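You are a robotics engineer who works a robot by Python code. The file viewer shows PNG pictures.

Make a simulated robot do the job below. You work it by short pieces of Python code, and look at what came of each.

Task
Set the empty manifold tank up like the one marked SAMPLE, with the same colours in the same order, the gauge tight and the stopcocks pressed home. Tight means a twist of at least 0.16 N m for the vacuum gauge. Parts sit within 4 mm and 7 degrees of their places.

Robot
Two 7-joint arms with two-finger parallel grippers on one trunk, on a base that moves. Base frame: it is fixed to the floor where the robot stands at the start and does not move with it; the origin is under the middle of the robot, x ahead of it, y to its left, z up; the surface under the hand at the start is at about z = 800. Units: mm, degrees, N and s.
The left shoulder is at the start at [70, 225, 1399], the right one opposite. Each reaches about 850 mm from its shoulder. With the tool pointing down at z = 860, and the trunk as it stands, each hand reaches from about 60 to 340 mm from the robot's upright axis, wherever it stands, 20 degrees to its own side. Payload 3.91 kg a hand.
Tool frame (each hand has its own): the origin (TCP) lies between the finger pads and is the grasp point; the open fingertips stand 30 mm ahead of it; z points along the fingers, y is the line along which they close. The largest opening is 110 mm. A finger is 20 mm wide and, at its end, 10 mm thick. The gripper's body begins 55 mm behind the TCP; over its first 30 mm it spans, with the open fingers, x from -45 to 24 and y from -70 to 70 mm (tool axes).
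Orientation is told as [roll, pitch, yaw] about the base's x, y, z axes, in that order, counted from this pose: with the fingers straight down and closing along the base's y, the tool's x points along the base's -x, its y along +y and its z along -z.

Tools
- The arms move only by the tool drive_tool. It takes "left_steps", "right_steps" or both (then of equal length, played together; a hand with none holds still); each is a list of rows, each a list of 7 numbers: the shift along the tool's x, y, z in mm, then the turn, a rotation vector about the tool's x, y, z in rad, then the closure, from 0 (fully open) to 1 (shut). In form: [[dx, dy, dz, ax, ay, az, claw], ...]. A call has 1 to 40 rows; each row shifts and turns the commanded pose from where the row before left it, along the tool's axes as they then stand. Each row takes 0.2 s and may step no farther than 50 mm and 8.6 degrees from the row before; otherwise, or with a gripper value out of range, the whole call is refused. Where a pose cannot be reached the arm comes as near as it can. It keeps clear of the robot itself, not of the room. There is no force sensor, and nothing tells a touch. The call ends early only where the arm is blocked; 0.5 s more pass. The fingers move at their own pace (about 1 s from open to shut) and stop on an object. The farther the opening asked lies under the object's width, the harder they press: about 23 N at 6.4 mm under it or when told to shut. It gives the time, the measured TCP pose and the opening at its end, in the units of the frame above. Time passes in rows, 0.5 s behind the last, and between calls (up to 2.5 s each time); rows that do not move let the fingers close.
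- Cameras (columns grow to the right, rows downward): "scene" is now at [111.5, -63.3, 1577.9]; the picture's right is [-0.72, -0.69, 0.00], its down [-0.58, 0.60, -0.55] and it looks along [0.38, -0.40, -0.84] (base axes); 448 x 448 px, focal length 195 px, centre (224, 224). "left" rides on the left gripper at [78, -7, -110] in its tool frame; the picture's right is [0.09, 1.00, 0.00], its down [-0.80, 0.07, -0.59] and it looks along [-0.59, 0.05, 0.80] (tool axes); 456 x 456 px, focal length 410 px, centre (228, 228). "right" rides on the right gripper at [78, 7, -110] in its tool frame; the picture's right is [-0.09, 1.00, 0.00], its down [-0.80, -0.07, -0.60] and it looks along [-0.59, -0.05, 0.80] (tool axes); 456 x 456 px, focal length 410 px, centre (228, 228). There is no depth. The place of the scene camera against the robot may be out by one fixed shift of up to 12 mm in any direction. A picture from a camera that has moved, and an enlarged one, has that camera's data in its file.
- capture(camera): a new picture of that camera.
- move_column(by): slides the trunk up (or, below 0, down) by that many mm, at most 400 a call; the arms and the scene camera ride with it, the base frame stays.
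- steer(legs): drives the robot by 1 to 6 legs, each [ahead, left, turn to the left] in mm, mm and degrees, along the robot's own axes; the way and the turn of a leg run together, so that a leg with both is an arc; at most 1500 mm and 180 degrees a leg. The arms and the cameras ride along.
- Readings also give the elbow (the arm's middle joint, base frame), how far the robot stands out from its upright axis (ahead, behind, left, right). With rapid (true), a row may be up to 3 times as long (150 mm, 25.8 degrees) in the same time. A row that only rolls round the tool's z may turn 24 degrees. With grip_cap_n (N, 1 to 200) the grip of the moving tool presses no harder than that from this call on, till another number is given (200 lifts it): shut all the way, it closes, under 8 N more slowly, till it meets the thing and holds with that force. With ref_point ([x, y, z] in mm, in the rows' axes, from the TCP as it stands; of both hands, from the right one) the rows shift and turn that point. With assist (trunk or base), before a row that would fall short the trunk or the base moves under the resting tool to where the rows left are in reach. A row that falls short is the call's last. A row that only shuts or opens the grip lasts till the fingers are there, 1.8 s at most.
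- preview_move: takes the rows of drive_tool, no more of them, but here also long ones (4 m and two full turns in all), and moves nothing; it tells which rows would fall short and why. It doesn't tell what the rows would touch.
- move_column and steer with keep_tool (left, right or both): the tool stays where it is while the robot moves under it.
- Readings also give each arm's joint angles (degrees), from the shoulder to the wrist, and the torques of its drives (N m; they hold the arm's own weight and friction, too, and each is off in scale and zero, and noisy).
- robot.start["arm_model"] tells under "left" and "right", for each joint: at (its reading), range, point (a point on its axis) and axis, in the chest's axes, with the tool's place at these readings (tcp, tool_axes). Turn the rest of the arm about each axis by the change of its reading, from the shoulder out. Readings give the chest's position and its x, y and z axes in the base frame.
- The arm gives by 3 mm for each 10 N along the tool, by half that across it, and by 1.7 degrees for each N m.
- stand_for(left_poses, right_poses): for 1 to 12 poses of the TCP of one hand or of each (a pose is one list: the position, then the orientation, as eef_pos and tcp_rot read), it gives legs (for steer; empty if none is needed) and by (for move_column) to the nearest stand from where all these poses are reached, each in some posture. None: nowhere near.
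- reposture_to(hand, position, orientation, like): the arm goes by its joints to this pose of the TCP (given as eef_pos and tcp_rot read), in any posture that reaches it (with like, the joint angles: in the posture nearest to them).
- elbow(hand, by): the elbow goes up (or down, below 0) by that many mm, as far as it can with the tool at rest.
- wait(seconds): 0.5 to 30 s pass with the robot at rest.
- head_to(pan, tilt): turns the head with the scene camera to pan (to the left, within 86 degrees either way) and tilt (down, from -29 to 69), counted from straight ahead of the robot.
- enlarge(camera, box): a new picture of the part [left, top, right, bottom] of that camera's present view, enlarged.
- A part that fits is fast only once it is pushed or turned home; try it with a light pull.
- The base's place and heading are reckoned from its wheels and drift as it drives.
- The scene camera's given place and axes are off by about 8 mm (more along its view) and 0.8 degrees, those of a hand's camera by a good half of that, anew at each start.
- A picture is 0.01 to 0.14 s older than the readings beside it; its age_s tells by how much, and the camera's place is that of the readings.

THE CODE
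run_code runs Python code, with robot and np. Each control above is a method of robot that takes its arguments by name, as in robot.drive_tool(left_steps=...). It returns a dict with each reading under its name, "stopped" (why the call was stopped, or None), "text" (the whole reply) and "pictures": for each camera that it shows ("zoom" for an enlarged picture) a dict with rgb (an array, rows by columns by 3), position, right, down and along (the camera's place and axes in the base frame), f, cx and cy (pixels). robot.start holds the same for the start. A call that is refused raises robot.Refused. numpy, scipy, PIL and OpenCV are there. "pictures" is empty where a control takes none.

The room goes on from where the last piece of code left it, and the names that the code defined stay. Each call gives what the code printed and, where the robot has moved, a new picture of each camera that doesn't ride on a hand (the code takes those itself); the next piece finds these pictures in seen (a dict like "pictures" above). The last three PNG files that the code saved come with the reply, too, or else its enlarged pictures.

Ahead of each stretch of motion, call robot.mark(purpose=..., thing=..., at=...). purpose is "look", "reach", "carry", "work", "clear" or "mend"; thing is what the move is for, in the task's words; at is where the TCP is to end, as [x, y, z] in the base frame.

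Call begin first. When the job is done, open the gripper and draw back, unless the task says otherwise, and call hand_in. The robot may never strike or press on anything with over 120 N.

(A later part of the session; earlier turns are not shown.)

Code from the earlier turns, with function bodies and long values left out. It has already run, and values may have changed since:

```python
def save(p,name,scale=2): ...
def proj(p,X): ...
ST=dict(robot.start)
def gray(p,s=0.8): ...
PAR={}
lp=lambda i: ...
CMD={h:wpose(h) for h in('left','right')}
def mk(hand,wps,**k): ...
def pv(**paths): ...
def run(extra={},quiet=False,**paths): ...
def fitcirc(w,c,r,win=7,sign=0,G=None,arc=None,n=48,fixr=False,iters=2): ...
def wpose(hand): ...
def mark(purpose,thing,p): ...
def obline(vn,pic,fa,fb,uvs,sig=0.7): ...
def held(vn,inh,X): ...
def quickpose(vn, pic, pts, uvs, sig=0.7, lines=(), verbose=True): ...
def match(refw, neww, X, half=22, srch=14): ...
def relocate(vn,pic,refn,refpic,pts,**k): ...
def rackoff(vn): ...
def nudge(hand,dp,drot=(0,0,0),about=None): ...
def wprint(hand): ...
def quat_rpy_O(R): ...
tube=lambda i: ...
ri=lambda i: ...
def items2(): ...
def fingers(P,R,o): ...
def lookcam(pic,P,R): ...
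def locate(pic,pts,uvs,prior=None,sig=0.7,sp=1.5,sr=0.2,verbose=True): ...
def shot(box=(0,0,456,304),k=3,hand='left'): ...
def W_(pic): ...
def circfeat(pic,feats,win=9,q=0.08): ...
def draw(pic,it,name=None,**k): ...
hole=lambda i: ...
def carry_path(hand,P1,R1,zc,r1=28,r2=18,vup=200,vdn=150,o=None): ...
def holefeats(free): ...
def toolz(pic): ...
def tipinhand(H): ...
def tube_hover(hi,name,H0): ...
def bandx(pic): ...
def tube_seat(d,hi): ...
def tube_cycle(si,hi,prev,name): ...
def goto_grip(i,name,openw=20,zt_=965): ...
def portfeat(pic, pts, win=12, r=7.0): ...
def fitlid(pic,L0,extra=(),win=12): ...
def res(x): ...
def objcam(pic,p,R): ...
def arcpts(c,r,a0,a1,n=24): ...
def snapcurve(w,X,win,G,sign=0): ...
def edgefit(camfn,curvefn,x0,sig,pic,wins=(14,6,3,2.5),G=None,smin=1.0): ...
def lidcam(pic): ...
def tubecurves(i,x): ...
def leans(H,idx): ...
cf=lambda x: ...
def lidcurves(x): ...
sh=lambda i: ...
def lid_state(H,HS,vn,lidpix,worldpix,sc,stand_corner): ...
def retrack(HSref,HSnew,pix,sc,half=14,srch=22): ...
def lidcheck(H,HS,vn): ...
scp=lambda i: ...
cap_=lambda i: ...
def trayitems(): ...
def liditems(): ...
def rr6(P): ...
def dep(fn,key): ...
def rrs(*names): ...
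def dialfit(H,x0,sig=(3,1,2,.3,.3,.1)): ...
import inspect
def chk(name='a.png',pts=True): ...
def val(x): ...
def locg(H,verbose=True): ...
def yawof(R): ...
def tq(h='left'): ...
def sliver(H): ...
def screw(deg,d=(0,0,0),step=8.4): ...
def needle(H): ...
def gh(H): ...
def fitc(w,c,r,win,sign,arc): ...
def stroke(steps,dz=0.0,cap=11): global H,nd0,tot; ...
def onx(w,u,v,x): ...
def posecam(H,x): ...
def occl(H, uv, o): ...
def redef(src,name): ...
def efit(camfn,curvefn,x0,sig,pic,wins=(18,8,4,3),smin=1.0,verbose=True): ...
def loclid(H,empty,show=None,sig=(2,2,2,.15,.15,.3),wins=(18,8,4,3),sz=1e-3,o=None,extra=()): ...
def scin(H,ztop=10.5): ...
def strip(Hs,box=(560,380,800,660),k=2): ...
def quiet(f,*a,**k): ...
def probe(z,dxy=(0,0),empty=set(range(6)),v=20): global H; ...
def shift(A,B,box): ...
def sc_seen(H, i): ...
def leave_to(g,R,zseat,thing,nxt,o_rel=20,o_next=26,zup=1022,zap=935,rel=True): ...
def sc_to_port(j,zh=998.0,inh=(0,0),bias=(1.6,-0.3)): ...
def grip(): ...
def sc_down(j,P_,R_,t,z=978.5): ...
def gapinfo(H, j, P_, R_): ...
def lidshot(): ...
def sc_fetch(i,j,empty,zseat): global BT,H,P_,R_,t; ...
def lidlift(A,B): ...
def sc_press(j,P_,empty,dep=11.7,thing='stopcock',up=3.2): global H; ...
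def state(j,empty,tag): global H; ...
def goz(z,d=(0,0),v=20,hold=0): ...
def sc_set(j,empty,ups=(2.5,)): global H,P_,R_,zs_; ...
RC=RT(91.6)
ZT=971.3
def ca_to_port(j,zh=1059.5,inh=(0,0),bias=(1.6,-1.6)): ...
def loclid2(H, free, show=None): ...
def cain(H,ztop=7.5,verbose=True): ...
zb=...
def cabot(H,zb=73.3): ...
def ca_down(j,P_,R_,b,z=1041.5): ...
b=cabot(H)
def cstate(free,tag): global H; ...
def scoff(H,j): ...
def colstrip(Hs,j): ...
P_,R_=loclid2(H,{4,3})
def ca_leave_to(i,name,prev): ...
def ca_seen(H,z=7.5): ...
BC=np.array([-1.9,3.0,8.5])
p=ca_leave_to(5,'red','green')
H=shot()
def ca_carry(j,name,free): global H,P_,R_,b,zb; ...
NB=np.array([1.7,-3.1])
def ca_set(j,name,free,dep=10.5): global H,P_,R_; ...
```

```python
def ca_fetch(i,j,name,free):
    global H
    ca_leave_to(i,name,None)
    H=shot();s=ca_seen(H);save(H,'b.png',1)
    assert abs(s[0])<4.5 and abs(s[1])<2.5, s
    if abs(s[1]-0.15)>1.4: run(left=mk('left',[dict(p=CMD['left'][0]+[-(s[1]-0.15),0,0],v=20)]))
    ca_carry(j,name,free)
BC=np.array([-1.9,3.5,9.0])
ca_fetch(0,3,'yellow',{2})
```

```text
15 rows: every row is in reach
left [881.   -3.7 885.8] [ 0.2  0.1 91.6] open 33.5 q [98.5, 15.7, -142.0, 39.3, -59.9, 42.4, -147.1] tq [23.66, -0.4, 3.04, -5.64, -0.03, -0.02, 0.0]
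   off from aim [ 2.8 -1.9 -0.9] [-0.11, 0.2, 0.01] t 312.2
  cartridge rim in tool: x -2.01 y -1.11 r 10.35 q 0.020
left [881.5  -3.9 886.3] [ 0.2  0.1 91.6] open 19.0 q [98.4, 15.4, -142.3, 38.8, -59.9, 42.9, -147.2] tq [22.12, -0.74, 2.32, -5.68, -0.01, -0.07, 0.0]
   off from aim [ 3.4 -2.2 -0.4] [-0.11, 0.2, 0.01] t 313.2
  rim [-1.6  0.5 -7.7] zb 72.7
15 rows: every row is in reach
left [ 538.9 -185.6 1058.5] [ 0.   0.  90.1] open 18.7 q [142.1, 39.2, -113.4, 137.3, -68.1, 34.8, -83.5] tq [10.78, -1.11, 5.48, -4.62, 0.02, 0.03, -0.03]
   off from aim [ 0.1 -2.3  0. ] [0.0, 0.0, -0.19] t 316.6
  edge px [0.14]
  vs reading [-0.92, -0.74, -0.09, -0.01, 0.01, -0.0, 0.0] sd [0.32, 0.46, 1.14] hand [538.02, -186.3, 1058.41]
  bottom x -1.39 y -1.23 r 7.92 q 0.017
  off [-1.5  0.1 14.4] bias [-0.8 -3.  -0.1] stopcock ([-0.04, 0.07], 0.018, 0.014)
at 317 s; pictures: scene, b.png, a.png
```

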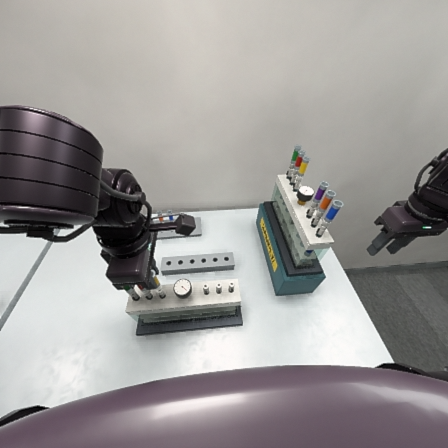

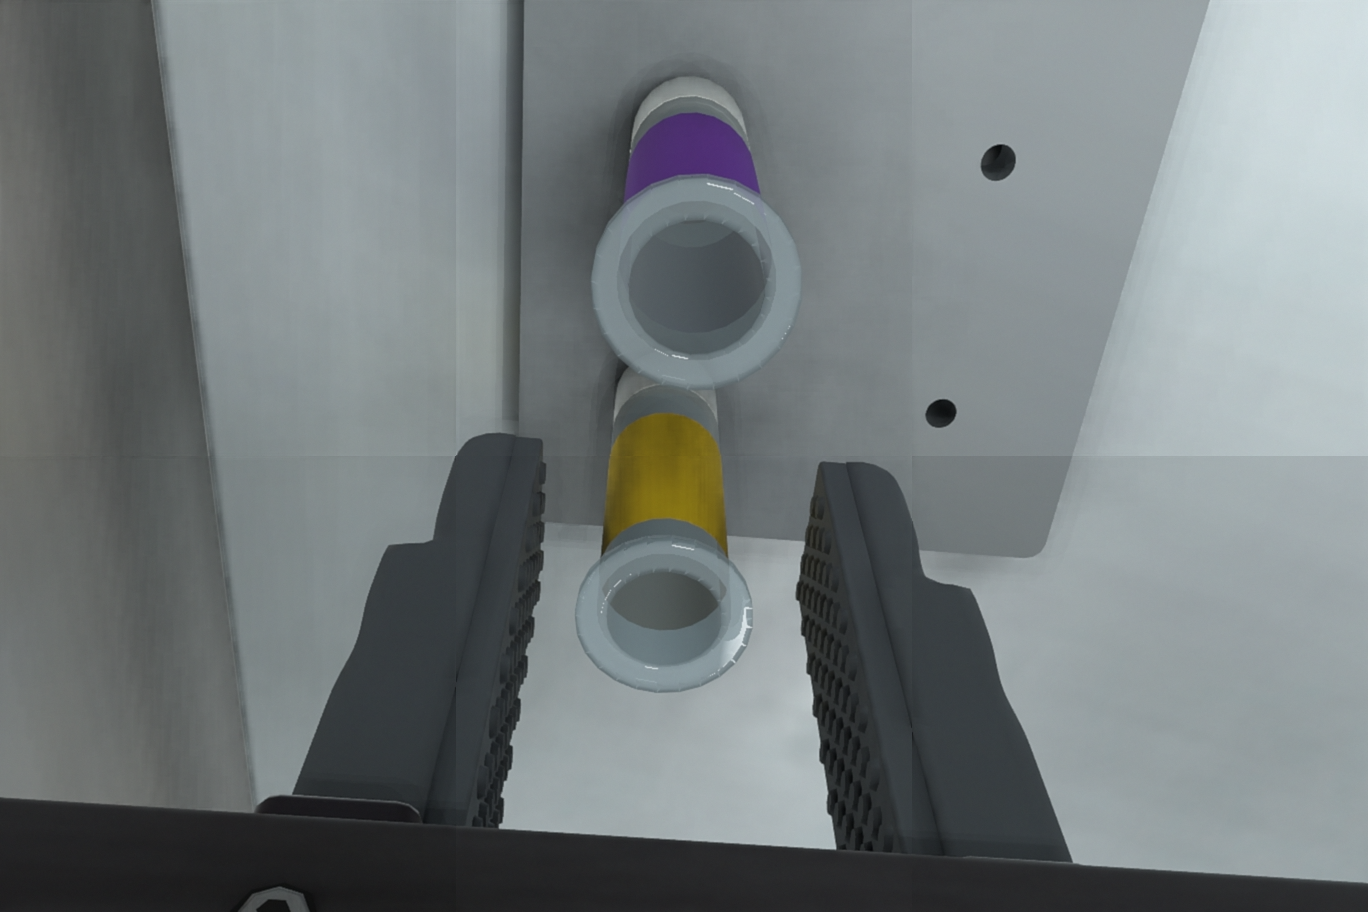

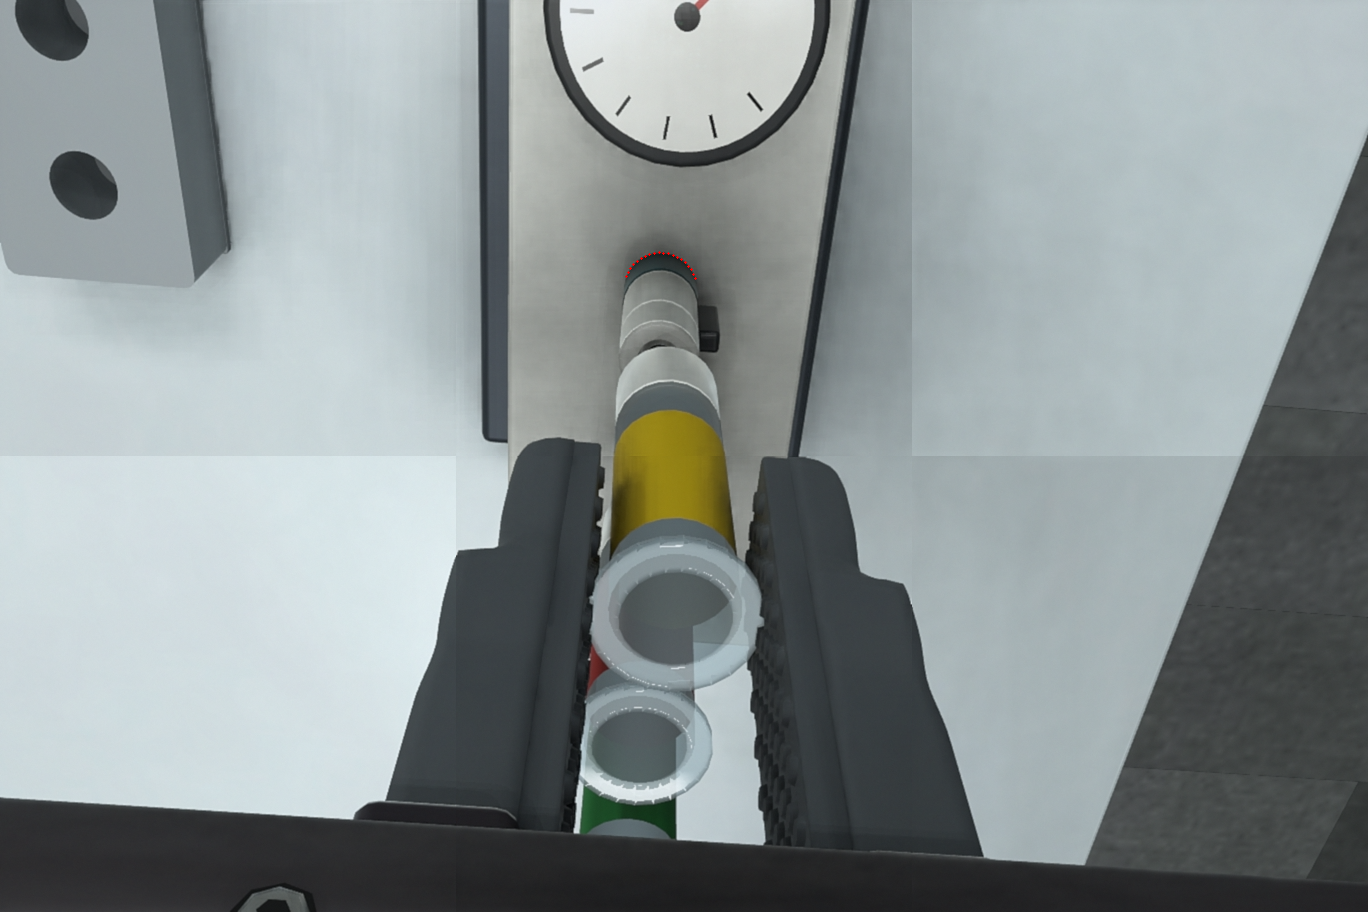

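```python
def loclid2(H,free,show=None):
    ex=[]
    quiet(loclid,H,set());w=W_(H)
    for i in free:
        X=lp(i)(PAR)+[0,0,25.5]
        dv=X-w['position'];a=np.degrees(np.arctan2(dv[1],dv[0]));c=arcpts(X,6.7,a-80,a+80,20);uv=proj(w,c)
        ok=~occl(H,uv,19)&(uv[:,1]>12)
        if ok.sum()>=14: ex.append((c[ok],1))
    c=arcpts([541.0,-236.9,978.3],17.53,0,356,90);uv=proj(w,c);ok=~occl(H,uv,19)&(uv[:,1]>16)&(uv[:,1]<330)
    if ok.sum()>=25: ex.append((c[ok],1))
    return loclid(H,set(),show=show,extra=ex,wins=(12,7,4,3),sig=(2,2,1.2,.15,.15,.3))
P_,R_=loclid2(H,{2},'c.png');print('  off',(P_+R_@b-lp(3)(PAR)-[0,0,25.5]).round(2),'bias',(P_-CMD['left'][0]).round(2))
assert np.abs(P_-[538.02,-186.3,1058.41]).max()<1.5
ca_set(3,'yellow',{2})
```

```text
edge px [0.1, 0.09]
  vs reading [-0.86, -0.27, -0.73, -0.14, 0.04, 0.15, 0.0] sd [0.29, 0.14, 0.52] hand [538.08, -185.82, 1057.77]
  off [-1.5  0.4 13.8] bias [-0.8 -2.5 -0.7]
  move [ 0.4 -0.2]
seated cmd 1040.8 hand [539.14, -186.43, 1043.94] hand-cmd [-0.09, -2.97, 3.14] read [1.4, -3.3, 1.9] top [-2.38, -0.14] tq [8.0, -2.19, 3.67, -2.98, 0.29] open 18.9
  stopcock ([-0.04, 0.08], 0.013, 0.019)
  rim off axis [-1.7  0.5 90.4]
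pressed cmd 1033.4 hand [540.41, -186.48, 1039.74] hand-cmd [0.37, -2.76, 6.3] read [1.5, -2.6, 6.0] top [-1.67, -1.44] tq [6.13, -3.21, 1.86, -1.23, 0.21] open 19.2
  stopcock ([-0.03, 0.06], 0.016, 0.015)
released: stopcock ([-0.02, 0.09], 0.016, 0.014)
  rim off axis [-0.2  0.8] 10.21 0.024
at 320 s; pictures: scene, c.png, a.png
```

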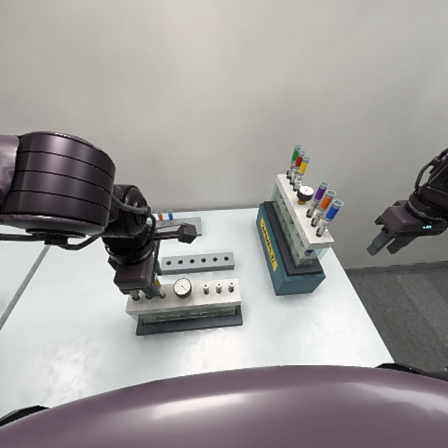

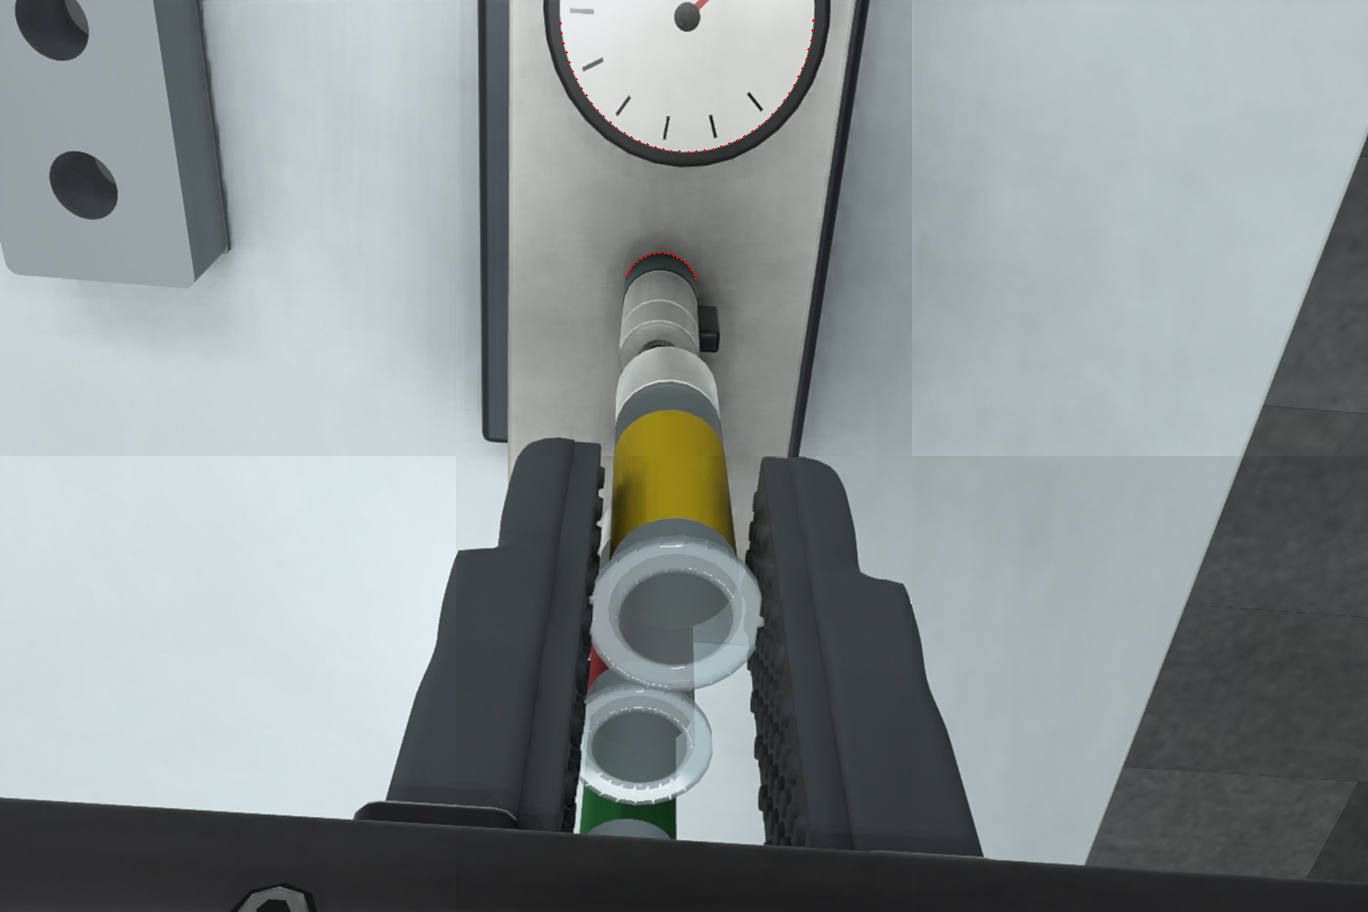

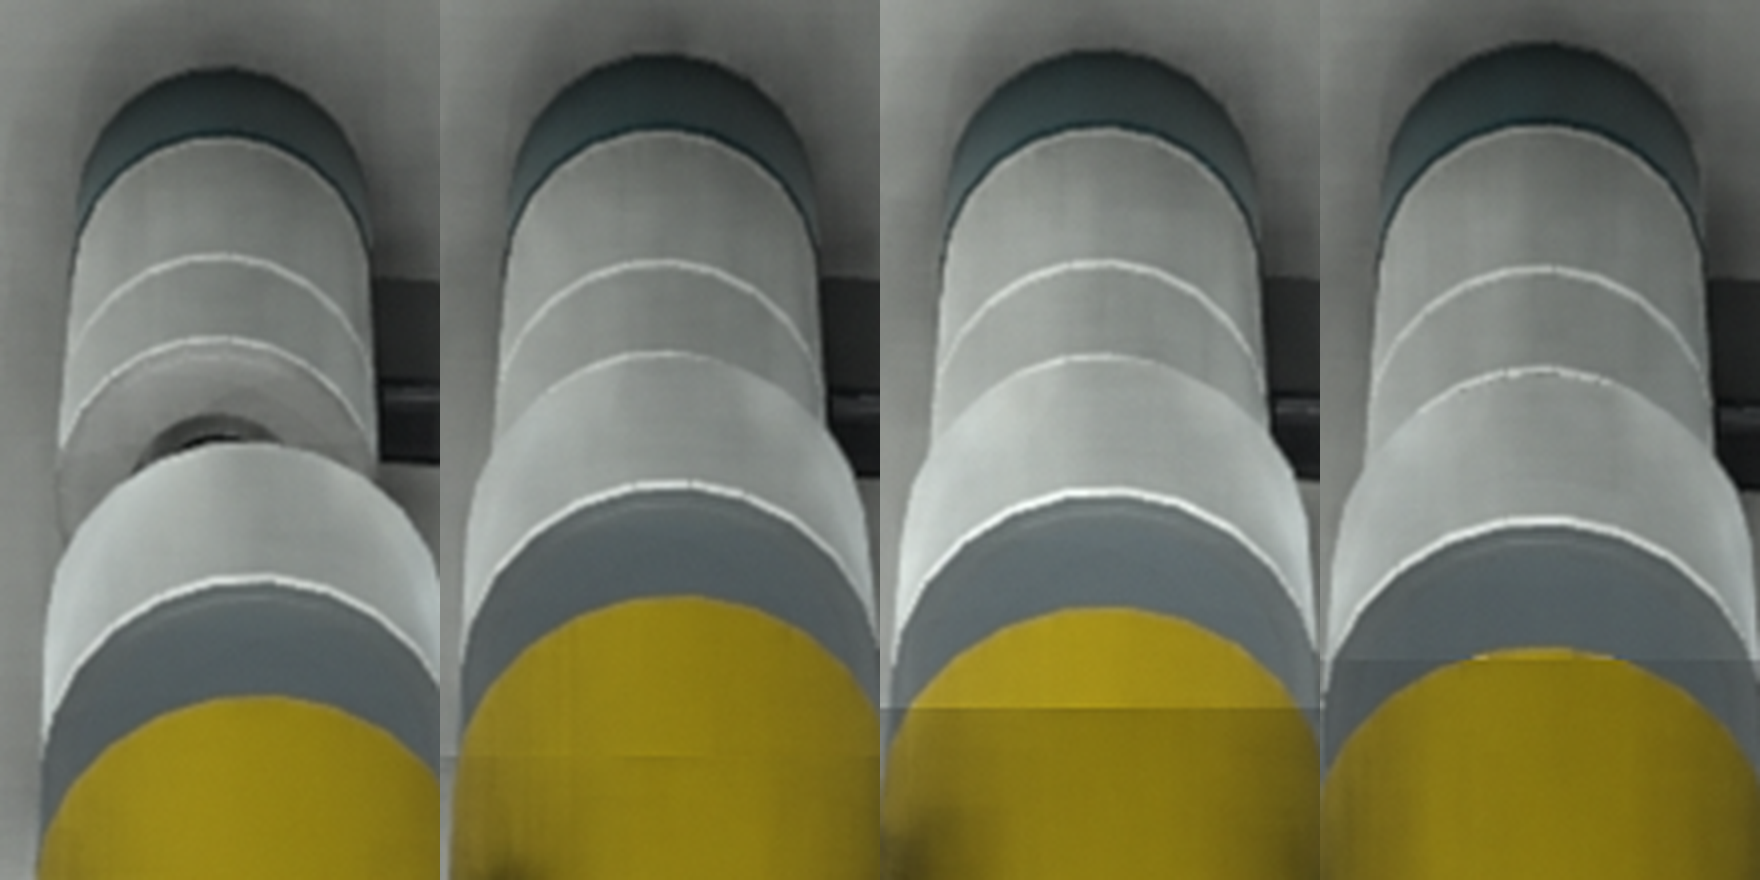

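```python
print(P_,lp(3)(PAR));s=ca_seen(H,P_[2]-1037.1)
mark('work','yellow cartridge',P_)
r=grip()
HELDBOX=[(-11,11,-6,10),(-8,8,8,76)]
Pa=cstate({2},'gripped');Ha=H;print('  stopcock',scoff(H,3))
goz(Pa[2]-10.5,v=14);Pb=cstate({2},'pressed');Hb=H;print('  stopcock',scoff(H,3))
colstrip((Ha,Hb),3).save('a.png')
```

```text
[ 540.9 -186.1 1033.2] [ 540.8 -185.   945.8]
  cartridge rim in tool: x -2.35 y 0.33 r 10.27 q 0.024
left [ 541.2 -185.1 1034. ] [-0.1  0.1 90. ] open 18.6 q [139.7, 38.1, -116.3, 137.9, -65.7, 30.0, -82.9] tq [10.46, -1.42, 5.36, -4.56, 0.01, 0.07, -0.04]
   off from aim [ 1.2 -1.4  0.6] [-0.1, -0.1, -0.29] t 321.5
gripped cmd 1033.4 hand [540.74, -185.77, 1033.42] hand-cmd [0.71, -2.05, -0.02] read [1.2, -1.4, 0.6] top [-1.55, 0.34] tq [10.46, -1.42, 5.36, -4.56, 0.01] open 18.6
  stopcock ([-0.08, 0.15], 0.018, 0.016)
pressed cmd 1022.9 hand [542.27, -188.19, 1029.23] hand-cmd [2.24, -4.48, 6.31] read [2.3, -4.2, 6.0] top [-1.07, 1.42] tq [6.6, -2.7, 1.83, -1.39, 0.16] open 19.0
  stopcock ([-0.02, 0.05], 0.017, 0.015)
at 323 s; pictures: scene, a.png
```

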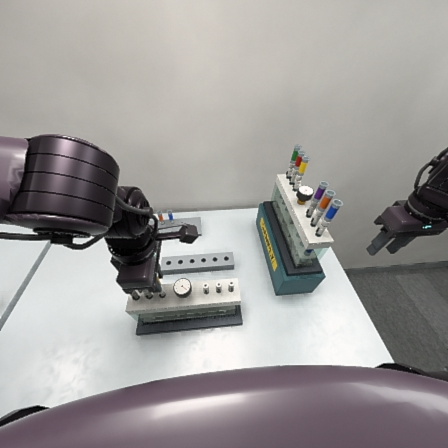

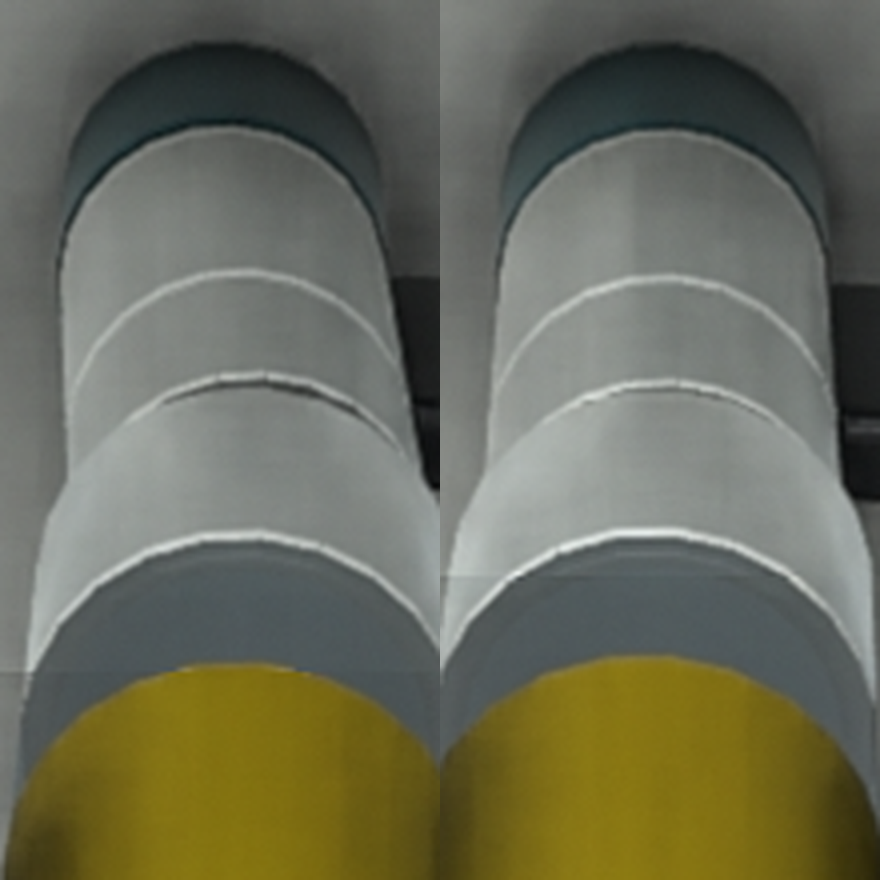

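```python
mark('mend','yellow cartridge',[540.8,-185,1067.5])
r=run(left=[(*CMD['left'],34)],quiet=True)
HELDBOX=[]
H=shot();P_,R_=quiet(loclid2,H,{2});print('released: stopcock',scoff(H,3),P_-CMD['left'][0]);H1=H
c=np.array([540.8-1.3,-185.0+2.9,1074.0])
p=mk('left',[dict(p=c,v=120)]);p.append((c,p[-1][1],11))
r=run(left=p)
H=shot();P_,R_=loclid2(H,{2});print(scoff(H,3),P_-CMD['left'][0]);s=ca_seen(H,P_[2]-1037.1)
colstrip((H1,H),3).save('a.png');save(H,'b.png',1)
```

```text
released: stopcock ([-0.04, 0.1], 0.018, 0.013) [ 2.7 -3.1 -0.7]
left [ 540.4 -182.8 1073.6] [ 0.2  0.1 90.2] open 10.7 q [144.2, 39.9, -112.3, 136.1, -69.7, 38.2, -85.1] tq [9.83, -2.02, 5.42, -4.91, 0.05, -0.04, -0.01]
   off from aim [ 0.9 -0.7 -0.4] [-0.1, 0.2, -0.09] t 325.4
  edge px [0.38, 5.92, 0.08]
  vs reading [-0.84, -1.09, 0.42, -0.04, 0.03, 0.22, 0.0] sd [0.34, 0.17, 0.73] hand [539.55, -183.89, 1074.02]
([-0.0, 0.05], 0.015, 0.019) [ 0.  -1.8  0. ]
  cartridge rim in tool: x 4.28 y 0.00 r 10.47 q 0.191
at 325 s; pictures: scene, a.png, b.png
```

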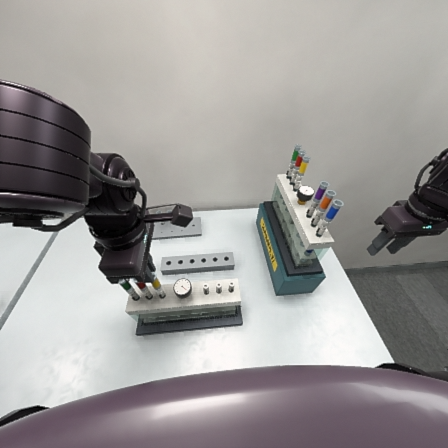

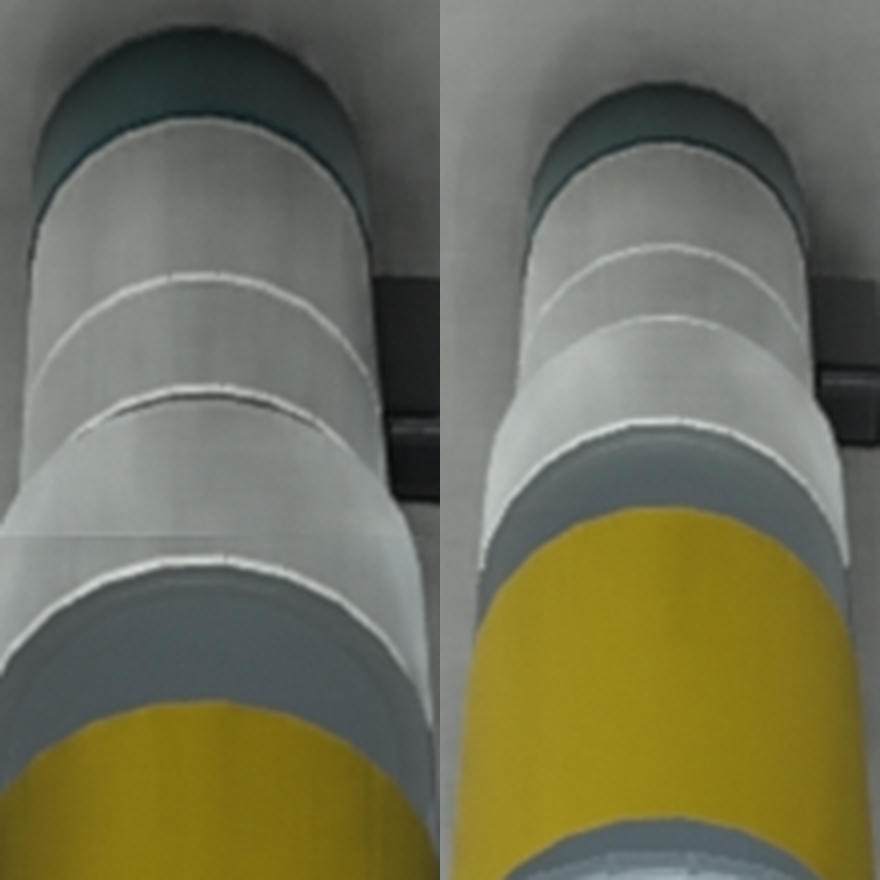

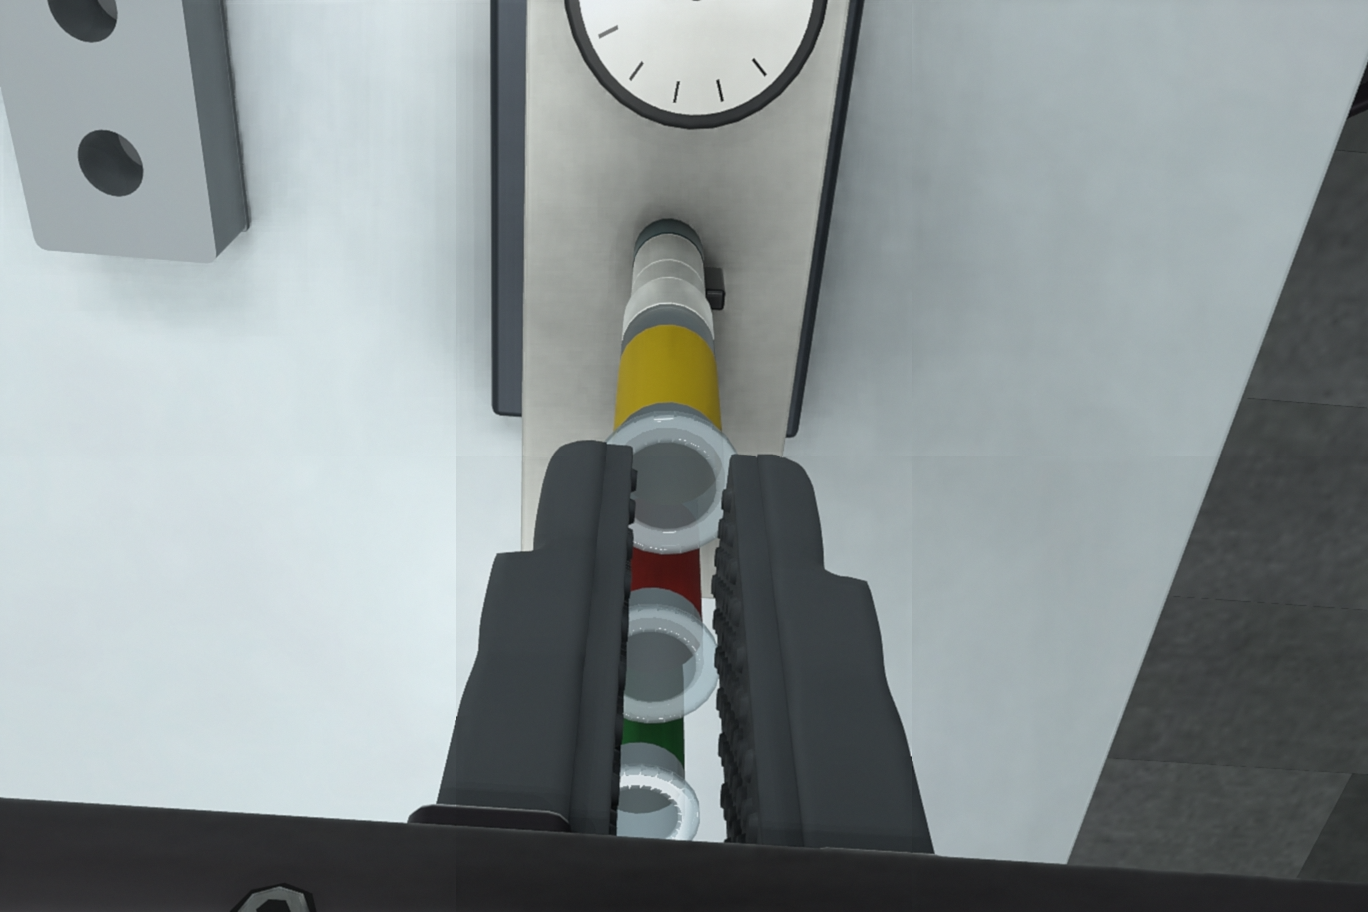

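```python
c=CMD['left'][0].copy()
p=mk('left',[dict(p=[c[0],c[1],1067.0],v=20),dict(p=[c[0]-0.5,c[1]+1.0,1057.2],v=14)])
r=run(left=p)
H=shot();P_,R_=loclid2(H,{2});print(scoff(H,3),P_-CMD['left'][0]);H2=H
colstrip((H,),3).save('a.png');save(H,'b.png',1)
```

```text
left [ 542.7 -185.3 1070.2] [-0.3  0.1 90.3] open 10.7 q [144.0, 39.4, -113.6, 136.1, -68.4, 36.7, -84.8] tq [0.37, -5.13, -1.78, 1.34, 0.51, -0.37, -0.02]
   off from aim [ 3.7 -4.2 13. ] [-0.1, -0.3, 0.01] t 326.8
  edge px [0.11, 1.85, 2.15, 0.09]
  vs reading [-2.54, -0.17, -0.5, -0.24, 0.08, -0.11, 0.0] sd [0.3, 0.15, 0.6] hand [540.16, -185.46, 1069.7]
([-0.0, 0.06], 0.015, 0.02) [ 1.2 -4.4 12.5]
at 327 s; pictures: scene, a.png, b.png
```

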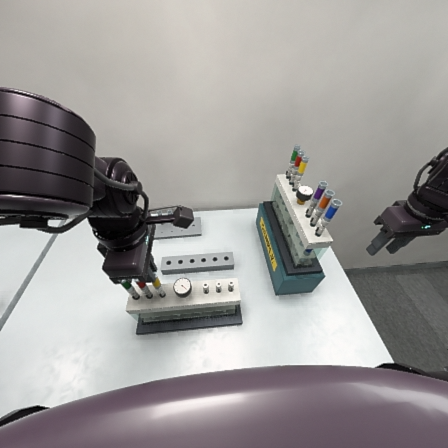

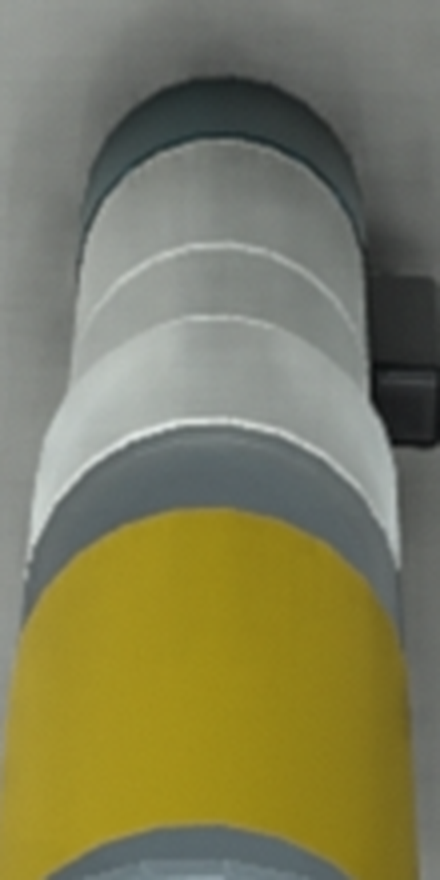

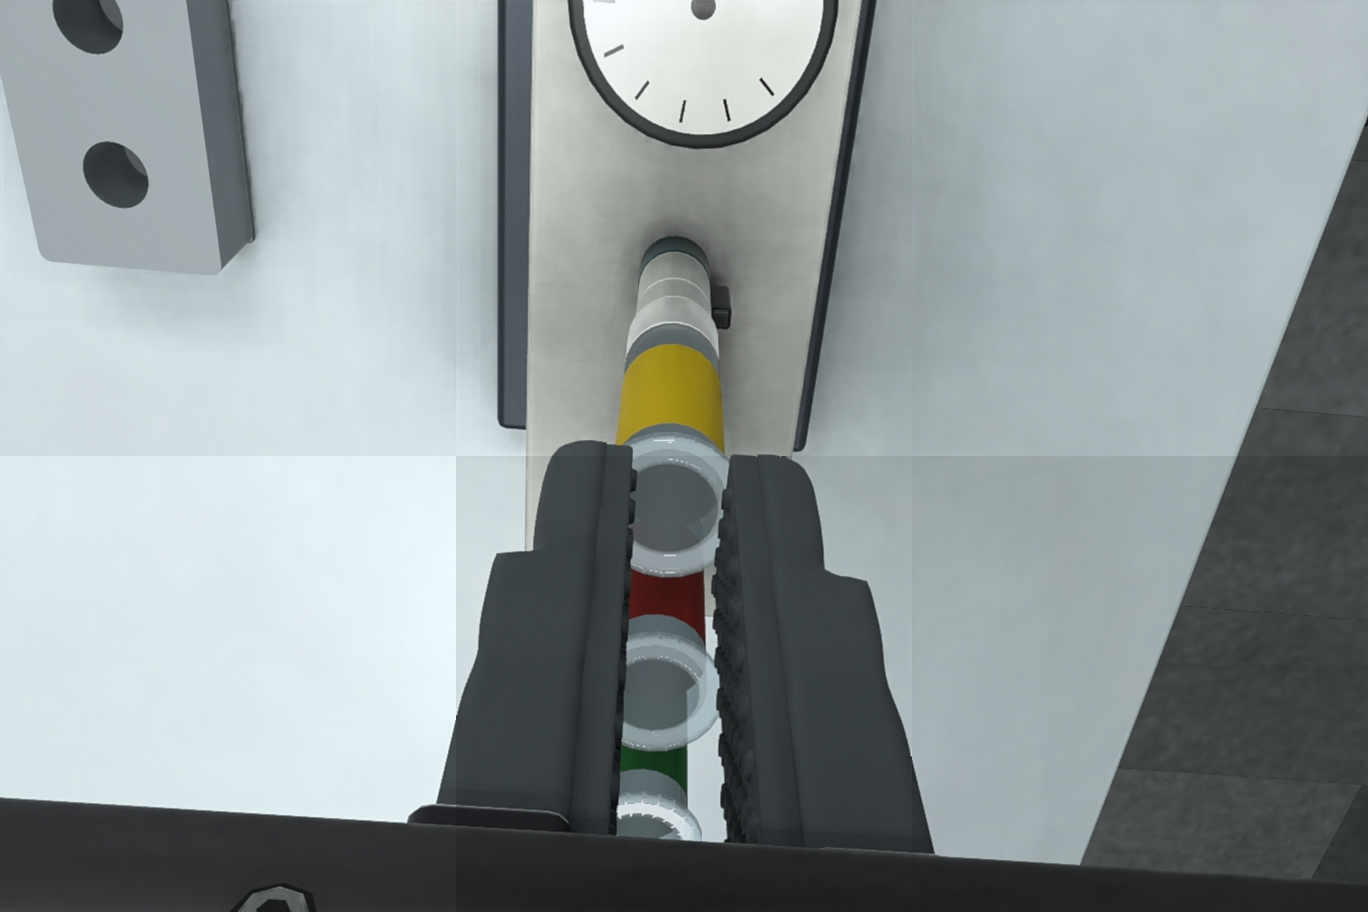

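```python
HELDBOX=[(-11,11,4,10),(-8,8,8,76)]
def ca_leave_to(i,name,prev):
    P0,R0=CMD['left'];g=cap_(i)+BC;w=[]
    if prev=='top':
        P0=P0+[0.9,-1.9,14.5];w=[dict(p=P0,v=22)]
    p=mk('left',w+[dict(p=[P0[0],P0[1],1092],r=12,v=170),dict(p=[P0[0]+70,P0[1],1090],r=40,o=34),dict(p=[g[0],g[1],975],R=RC,r=50),dict(p=g+[0,0,30],v=160),dict(p=g,v=90)],vmax=230)
    tt=pv(left=p);assert 'every row' in tt
    mark('reach',name+' cartridge',g);r=run(left=p);assert not r['stopped'];return p
def ca_fetch(i,j,name,free,prev=None):
    global H
    ca_leave_to(i,name,prev)
    H=shot();s=ca_seen(H);save(H,'b.png',1)
    assert abs(s[0])<4.5 and abs(s[1])<2.5, s
    if abs(s[1]-0.15)>1.0: run(left=mk('left',[dict(p=CMD['left'][0]+[-(s[1]-0.15),0,0],v=20)]))
    ca_carry(j,name,free)
BC=np.array([-1.3,3.8,9.5])
ca_fetch(1,2,'purple',{1,0},'top')
```

```text
18 rows: every row is in reach
left [881.8 -43.2 885.8] [ 0.   0.  91.7] open 34.2 q [98.9, 13.0, -139.9, 41.0, -60.7, 40.8, -143.7] tq [23.48, 0.01, 3.27, -5.32, -0.02, -0.04, 0.03]
   off from aim [ 2.  -4.  -1.4] [0.0, 0.0, 0.11] t 331.5
  cartridge rim in tool: x -1.50 y -1.13 r 9.91 q 0.047
left [883.1 -43.1 885.6] [-0.1  0.  91.7] open 34.2 q [98.6, 12.7, -140.2, 40.2, -60.6, 41.2, -143.8] tq [23.12, -0.86, 2.81, -5.79, 0.06, 0.06, -0.04]
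   off from aim [ 2.  -3.9 -1.6] [0.0, -0.1, 0.11] t 331.9
left [883.4 -43.  886. ] [ 0.  -0.1 91.7] open 18.6 q [98.6, 12.5, -140.5, 39.9, -60.6, 41.5, -143.9] tq [23.19, -0.14, 3.05, -5.47, 0.02, 0.01, 0.01]
   off from aim [ 2.3 -3.8 -1.2] [0.1, 0.0, 0.11] t 332.9
  rim [-0.2 -0.  -7.5] zb 72.5
16 rows: every row is in reach
left [ 544.6 -288.  1056.5] [ 0.1  0.1 90.6] open 18.6 q [132.6, 19.9, -102.6, 125.3, -67.6, 33.6, -72.1] tq [11.68, 1.56, 5.82, -4.95, 0.12, -0.1, -0.06]
   off from aim [ 5.3 -2.2 -1.8] [-0.1, 0.1, 0.31] t 337.3
  edge px [0.15, 0.17, 0.12]
  vs reading [-1.5, -0.92, 0.04, 0.23, 0.03, -0.04, -0.0] sd [0.2, 0.18, 0.39] hand [543.12, -288.89, 1056.54]
  bottom x -1.23 y 0.34 r 7.83 q 0.022
  off [ 1.3  1.3 12.8] bias [ 3.8 -3.1 -1.7] stopcock ([-0.02, -0.0], 0.017, 0.015)
at 337 s; pictures: scene, b.png, a.png
```

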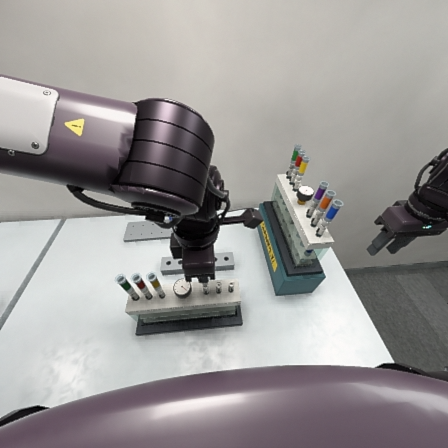

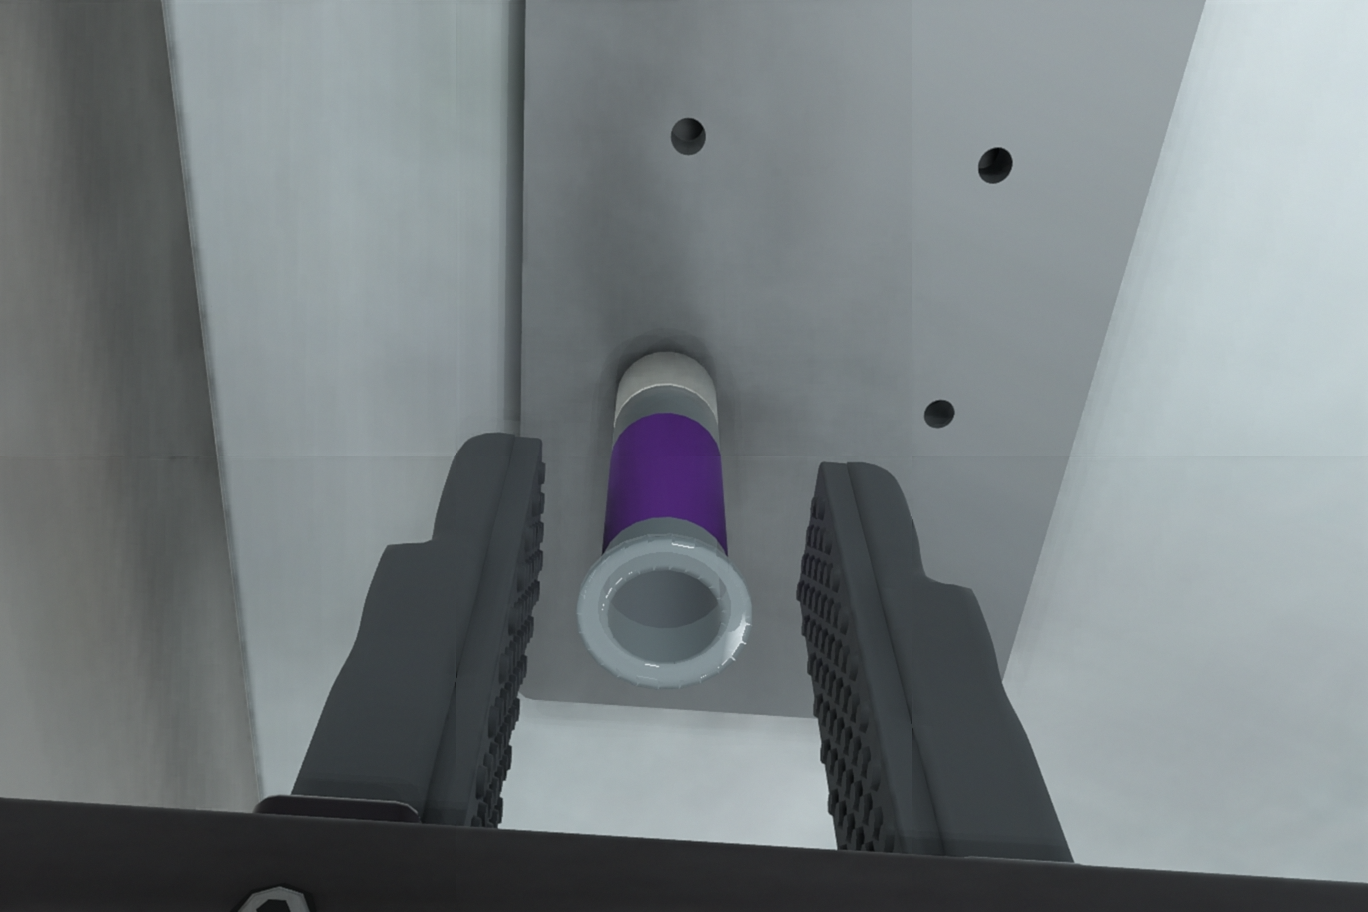

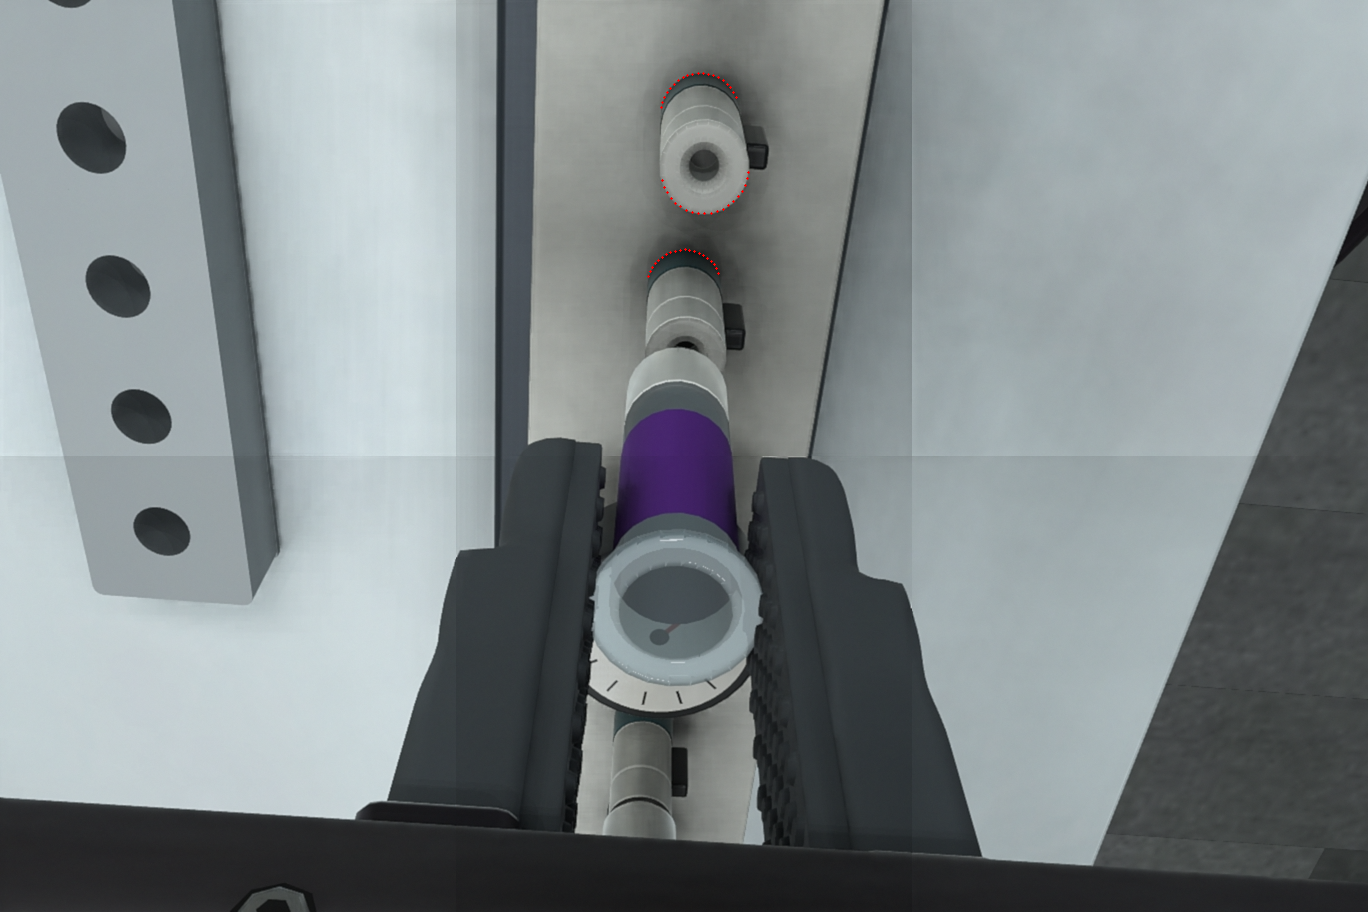

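```python
src=inspect.getsource(ca_set).replace("0.45*(bi-NB)","0.35*(bi-NB)").replace("d=np.clip(-0.5*top[:2],-0.8,0.8)","d=np.clip(-0.5*top[:2],-0.8,0.8)+[-0.3,0.6]")
redef(src,'ca_set')
ca_set(2,'purple',{1,0})
```

```text
move [-0.6 -1.4]
seated cmd 1040.6 hand [541.19, -290.83, 1044.49] hand-cmd [2.45, -3.72, 3.92] read [3.3, -3.6, 4.9] top [-1.44, -0.21] tq [8.01, -0.78, 2.71, -2.33, 0.25] open 18.6
  stopcock ([-0.01, -0.01], 0.018, 0.009)
  rim off axis [-0.2 -1.1 91.2]
pressed cmd 1034.0 hand [540.77, -290.36, 1043.44] hand-cmd [2.21, -4.42, 9.44] read [3.1, -4.6, 11.3] top [-1.56, -0.21] tq [2.84, -2.38, -1.98, 0.92, 0.19] open 18.6
  stopcock ([-0.01, -0.03], 0.021, 0.022)
released: stopcock ([-0.03, 0.01], 0.021, 0.017)
  rim off axis [ 0.2 -0.6] 10.08 0.027
at 341 s; pictures: scene, a.png
```

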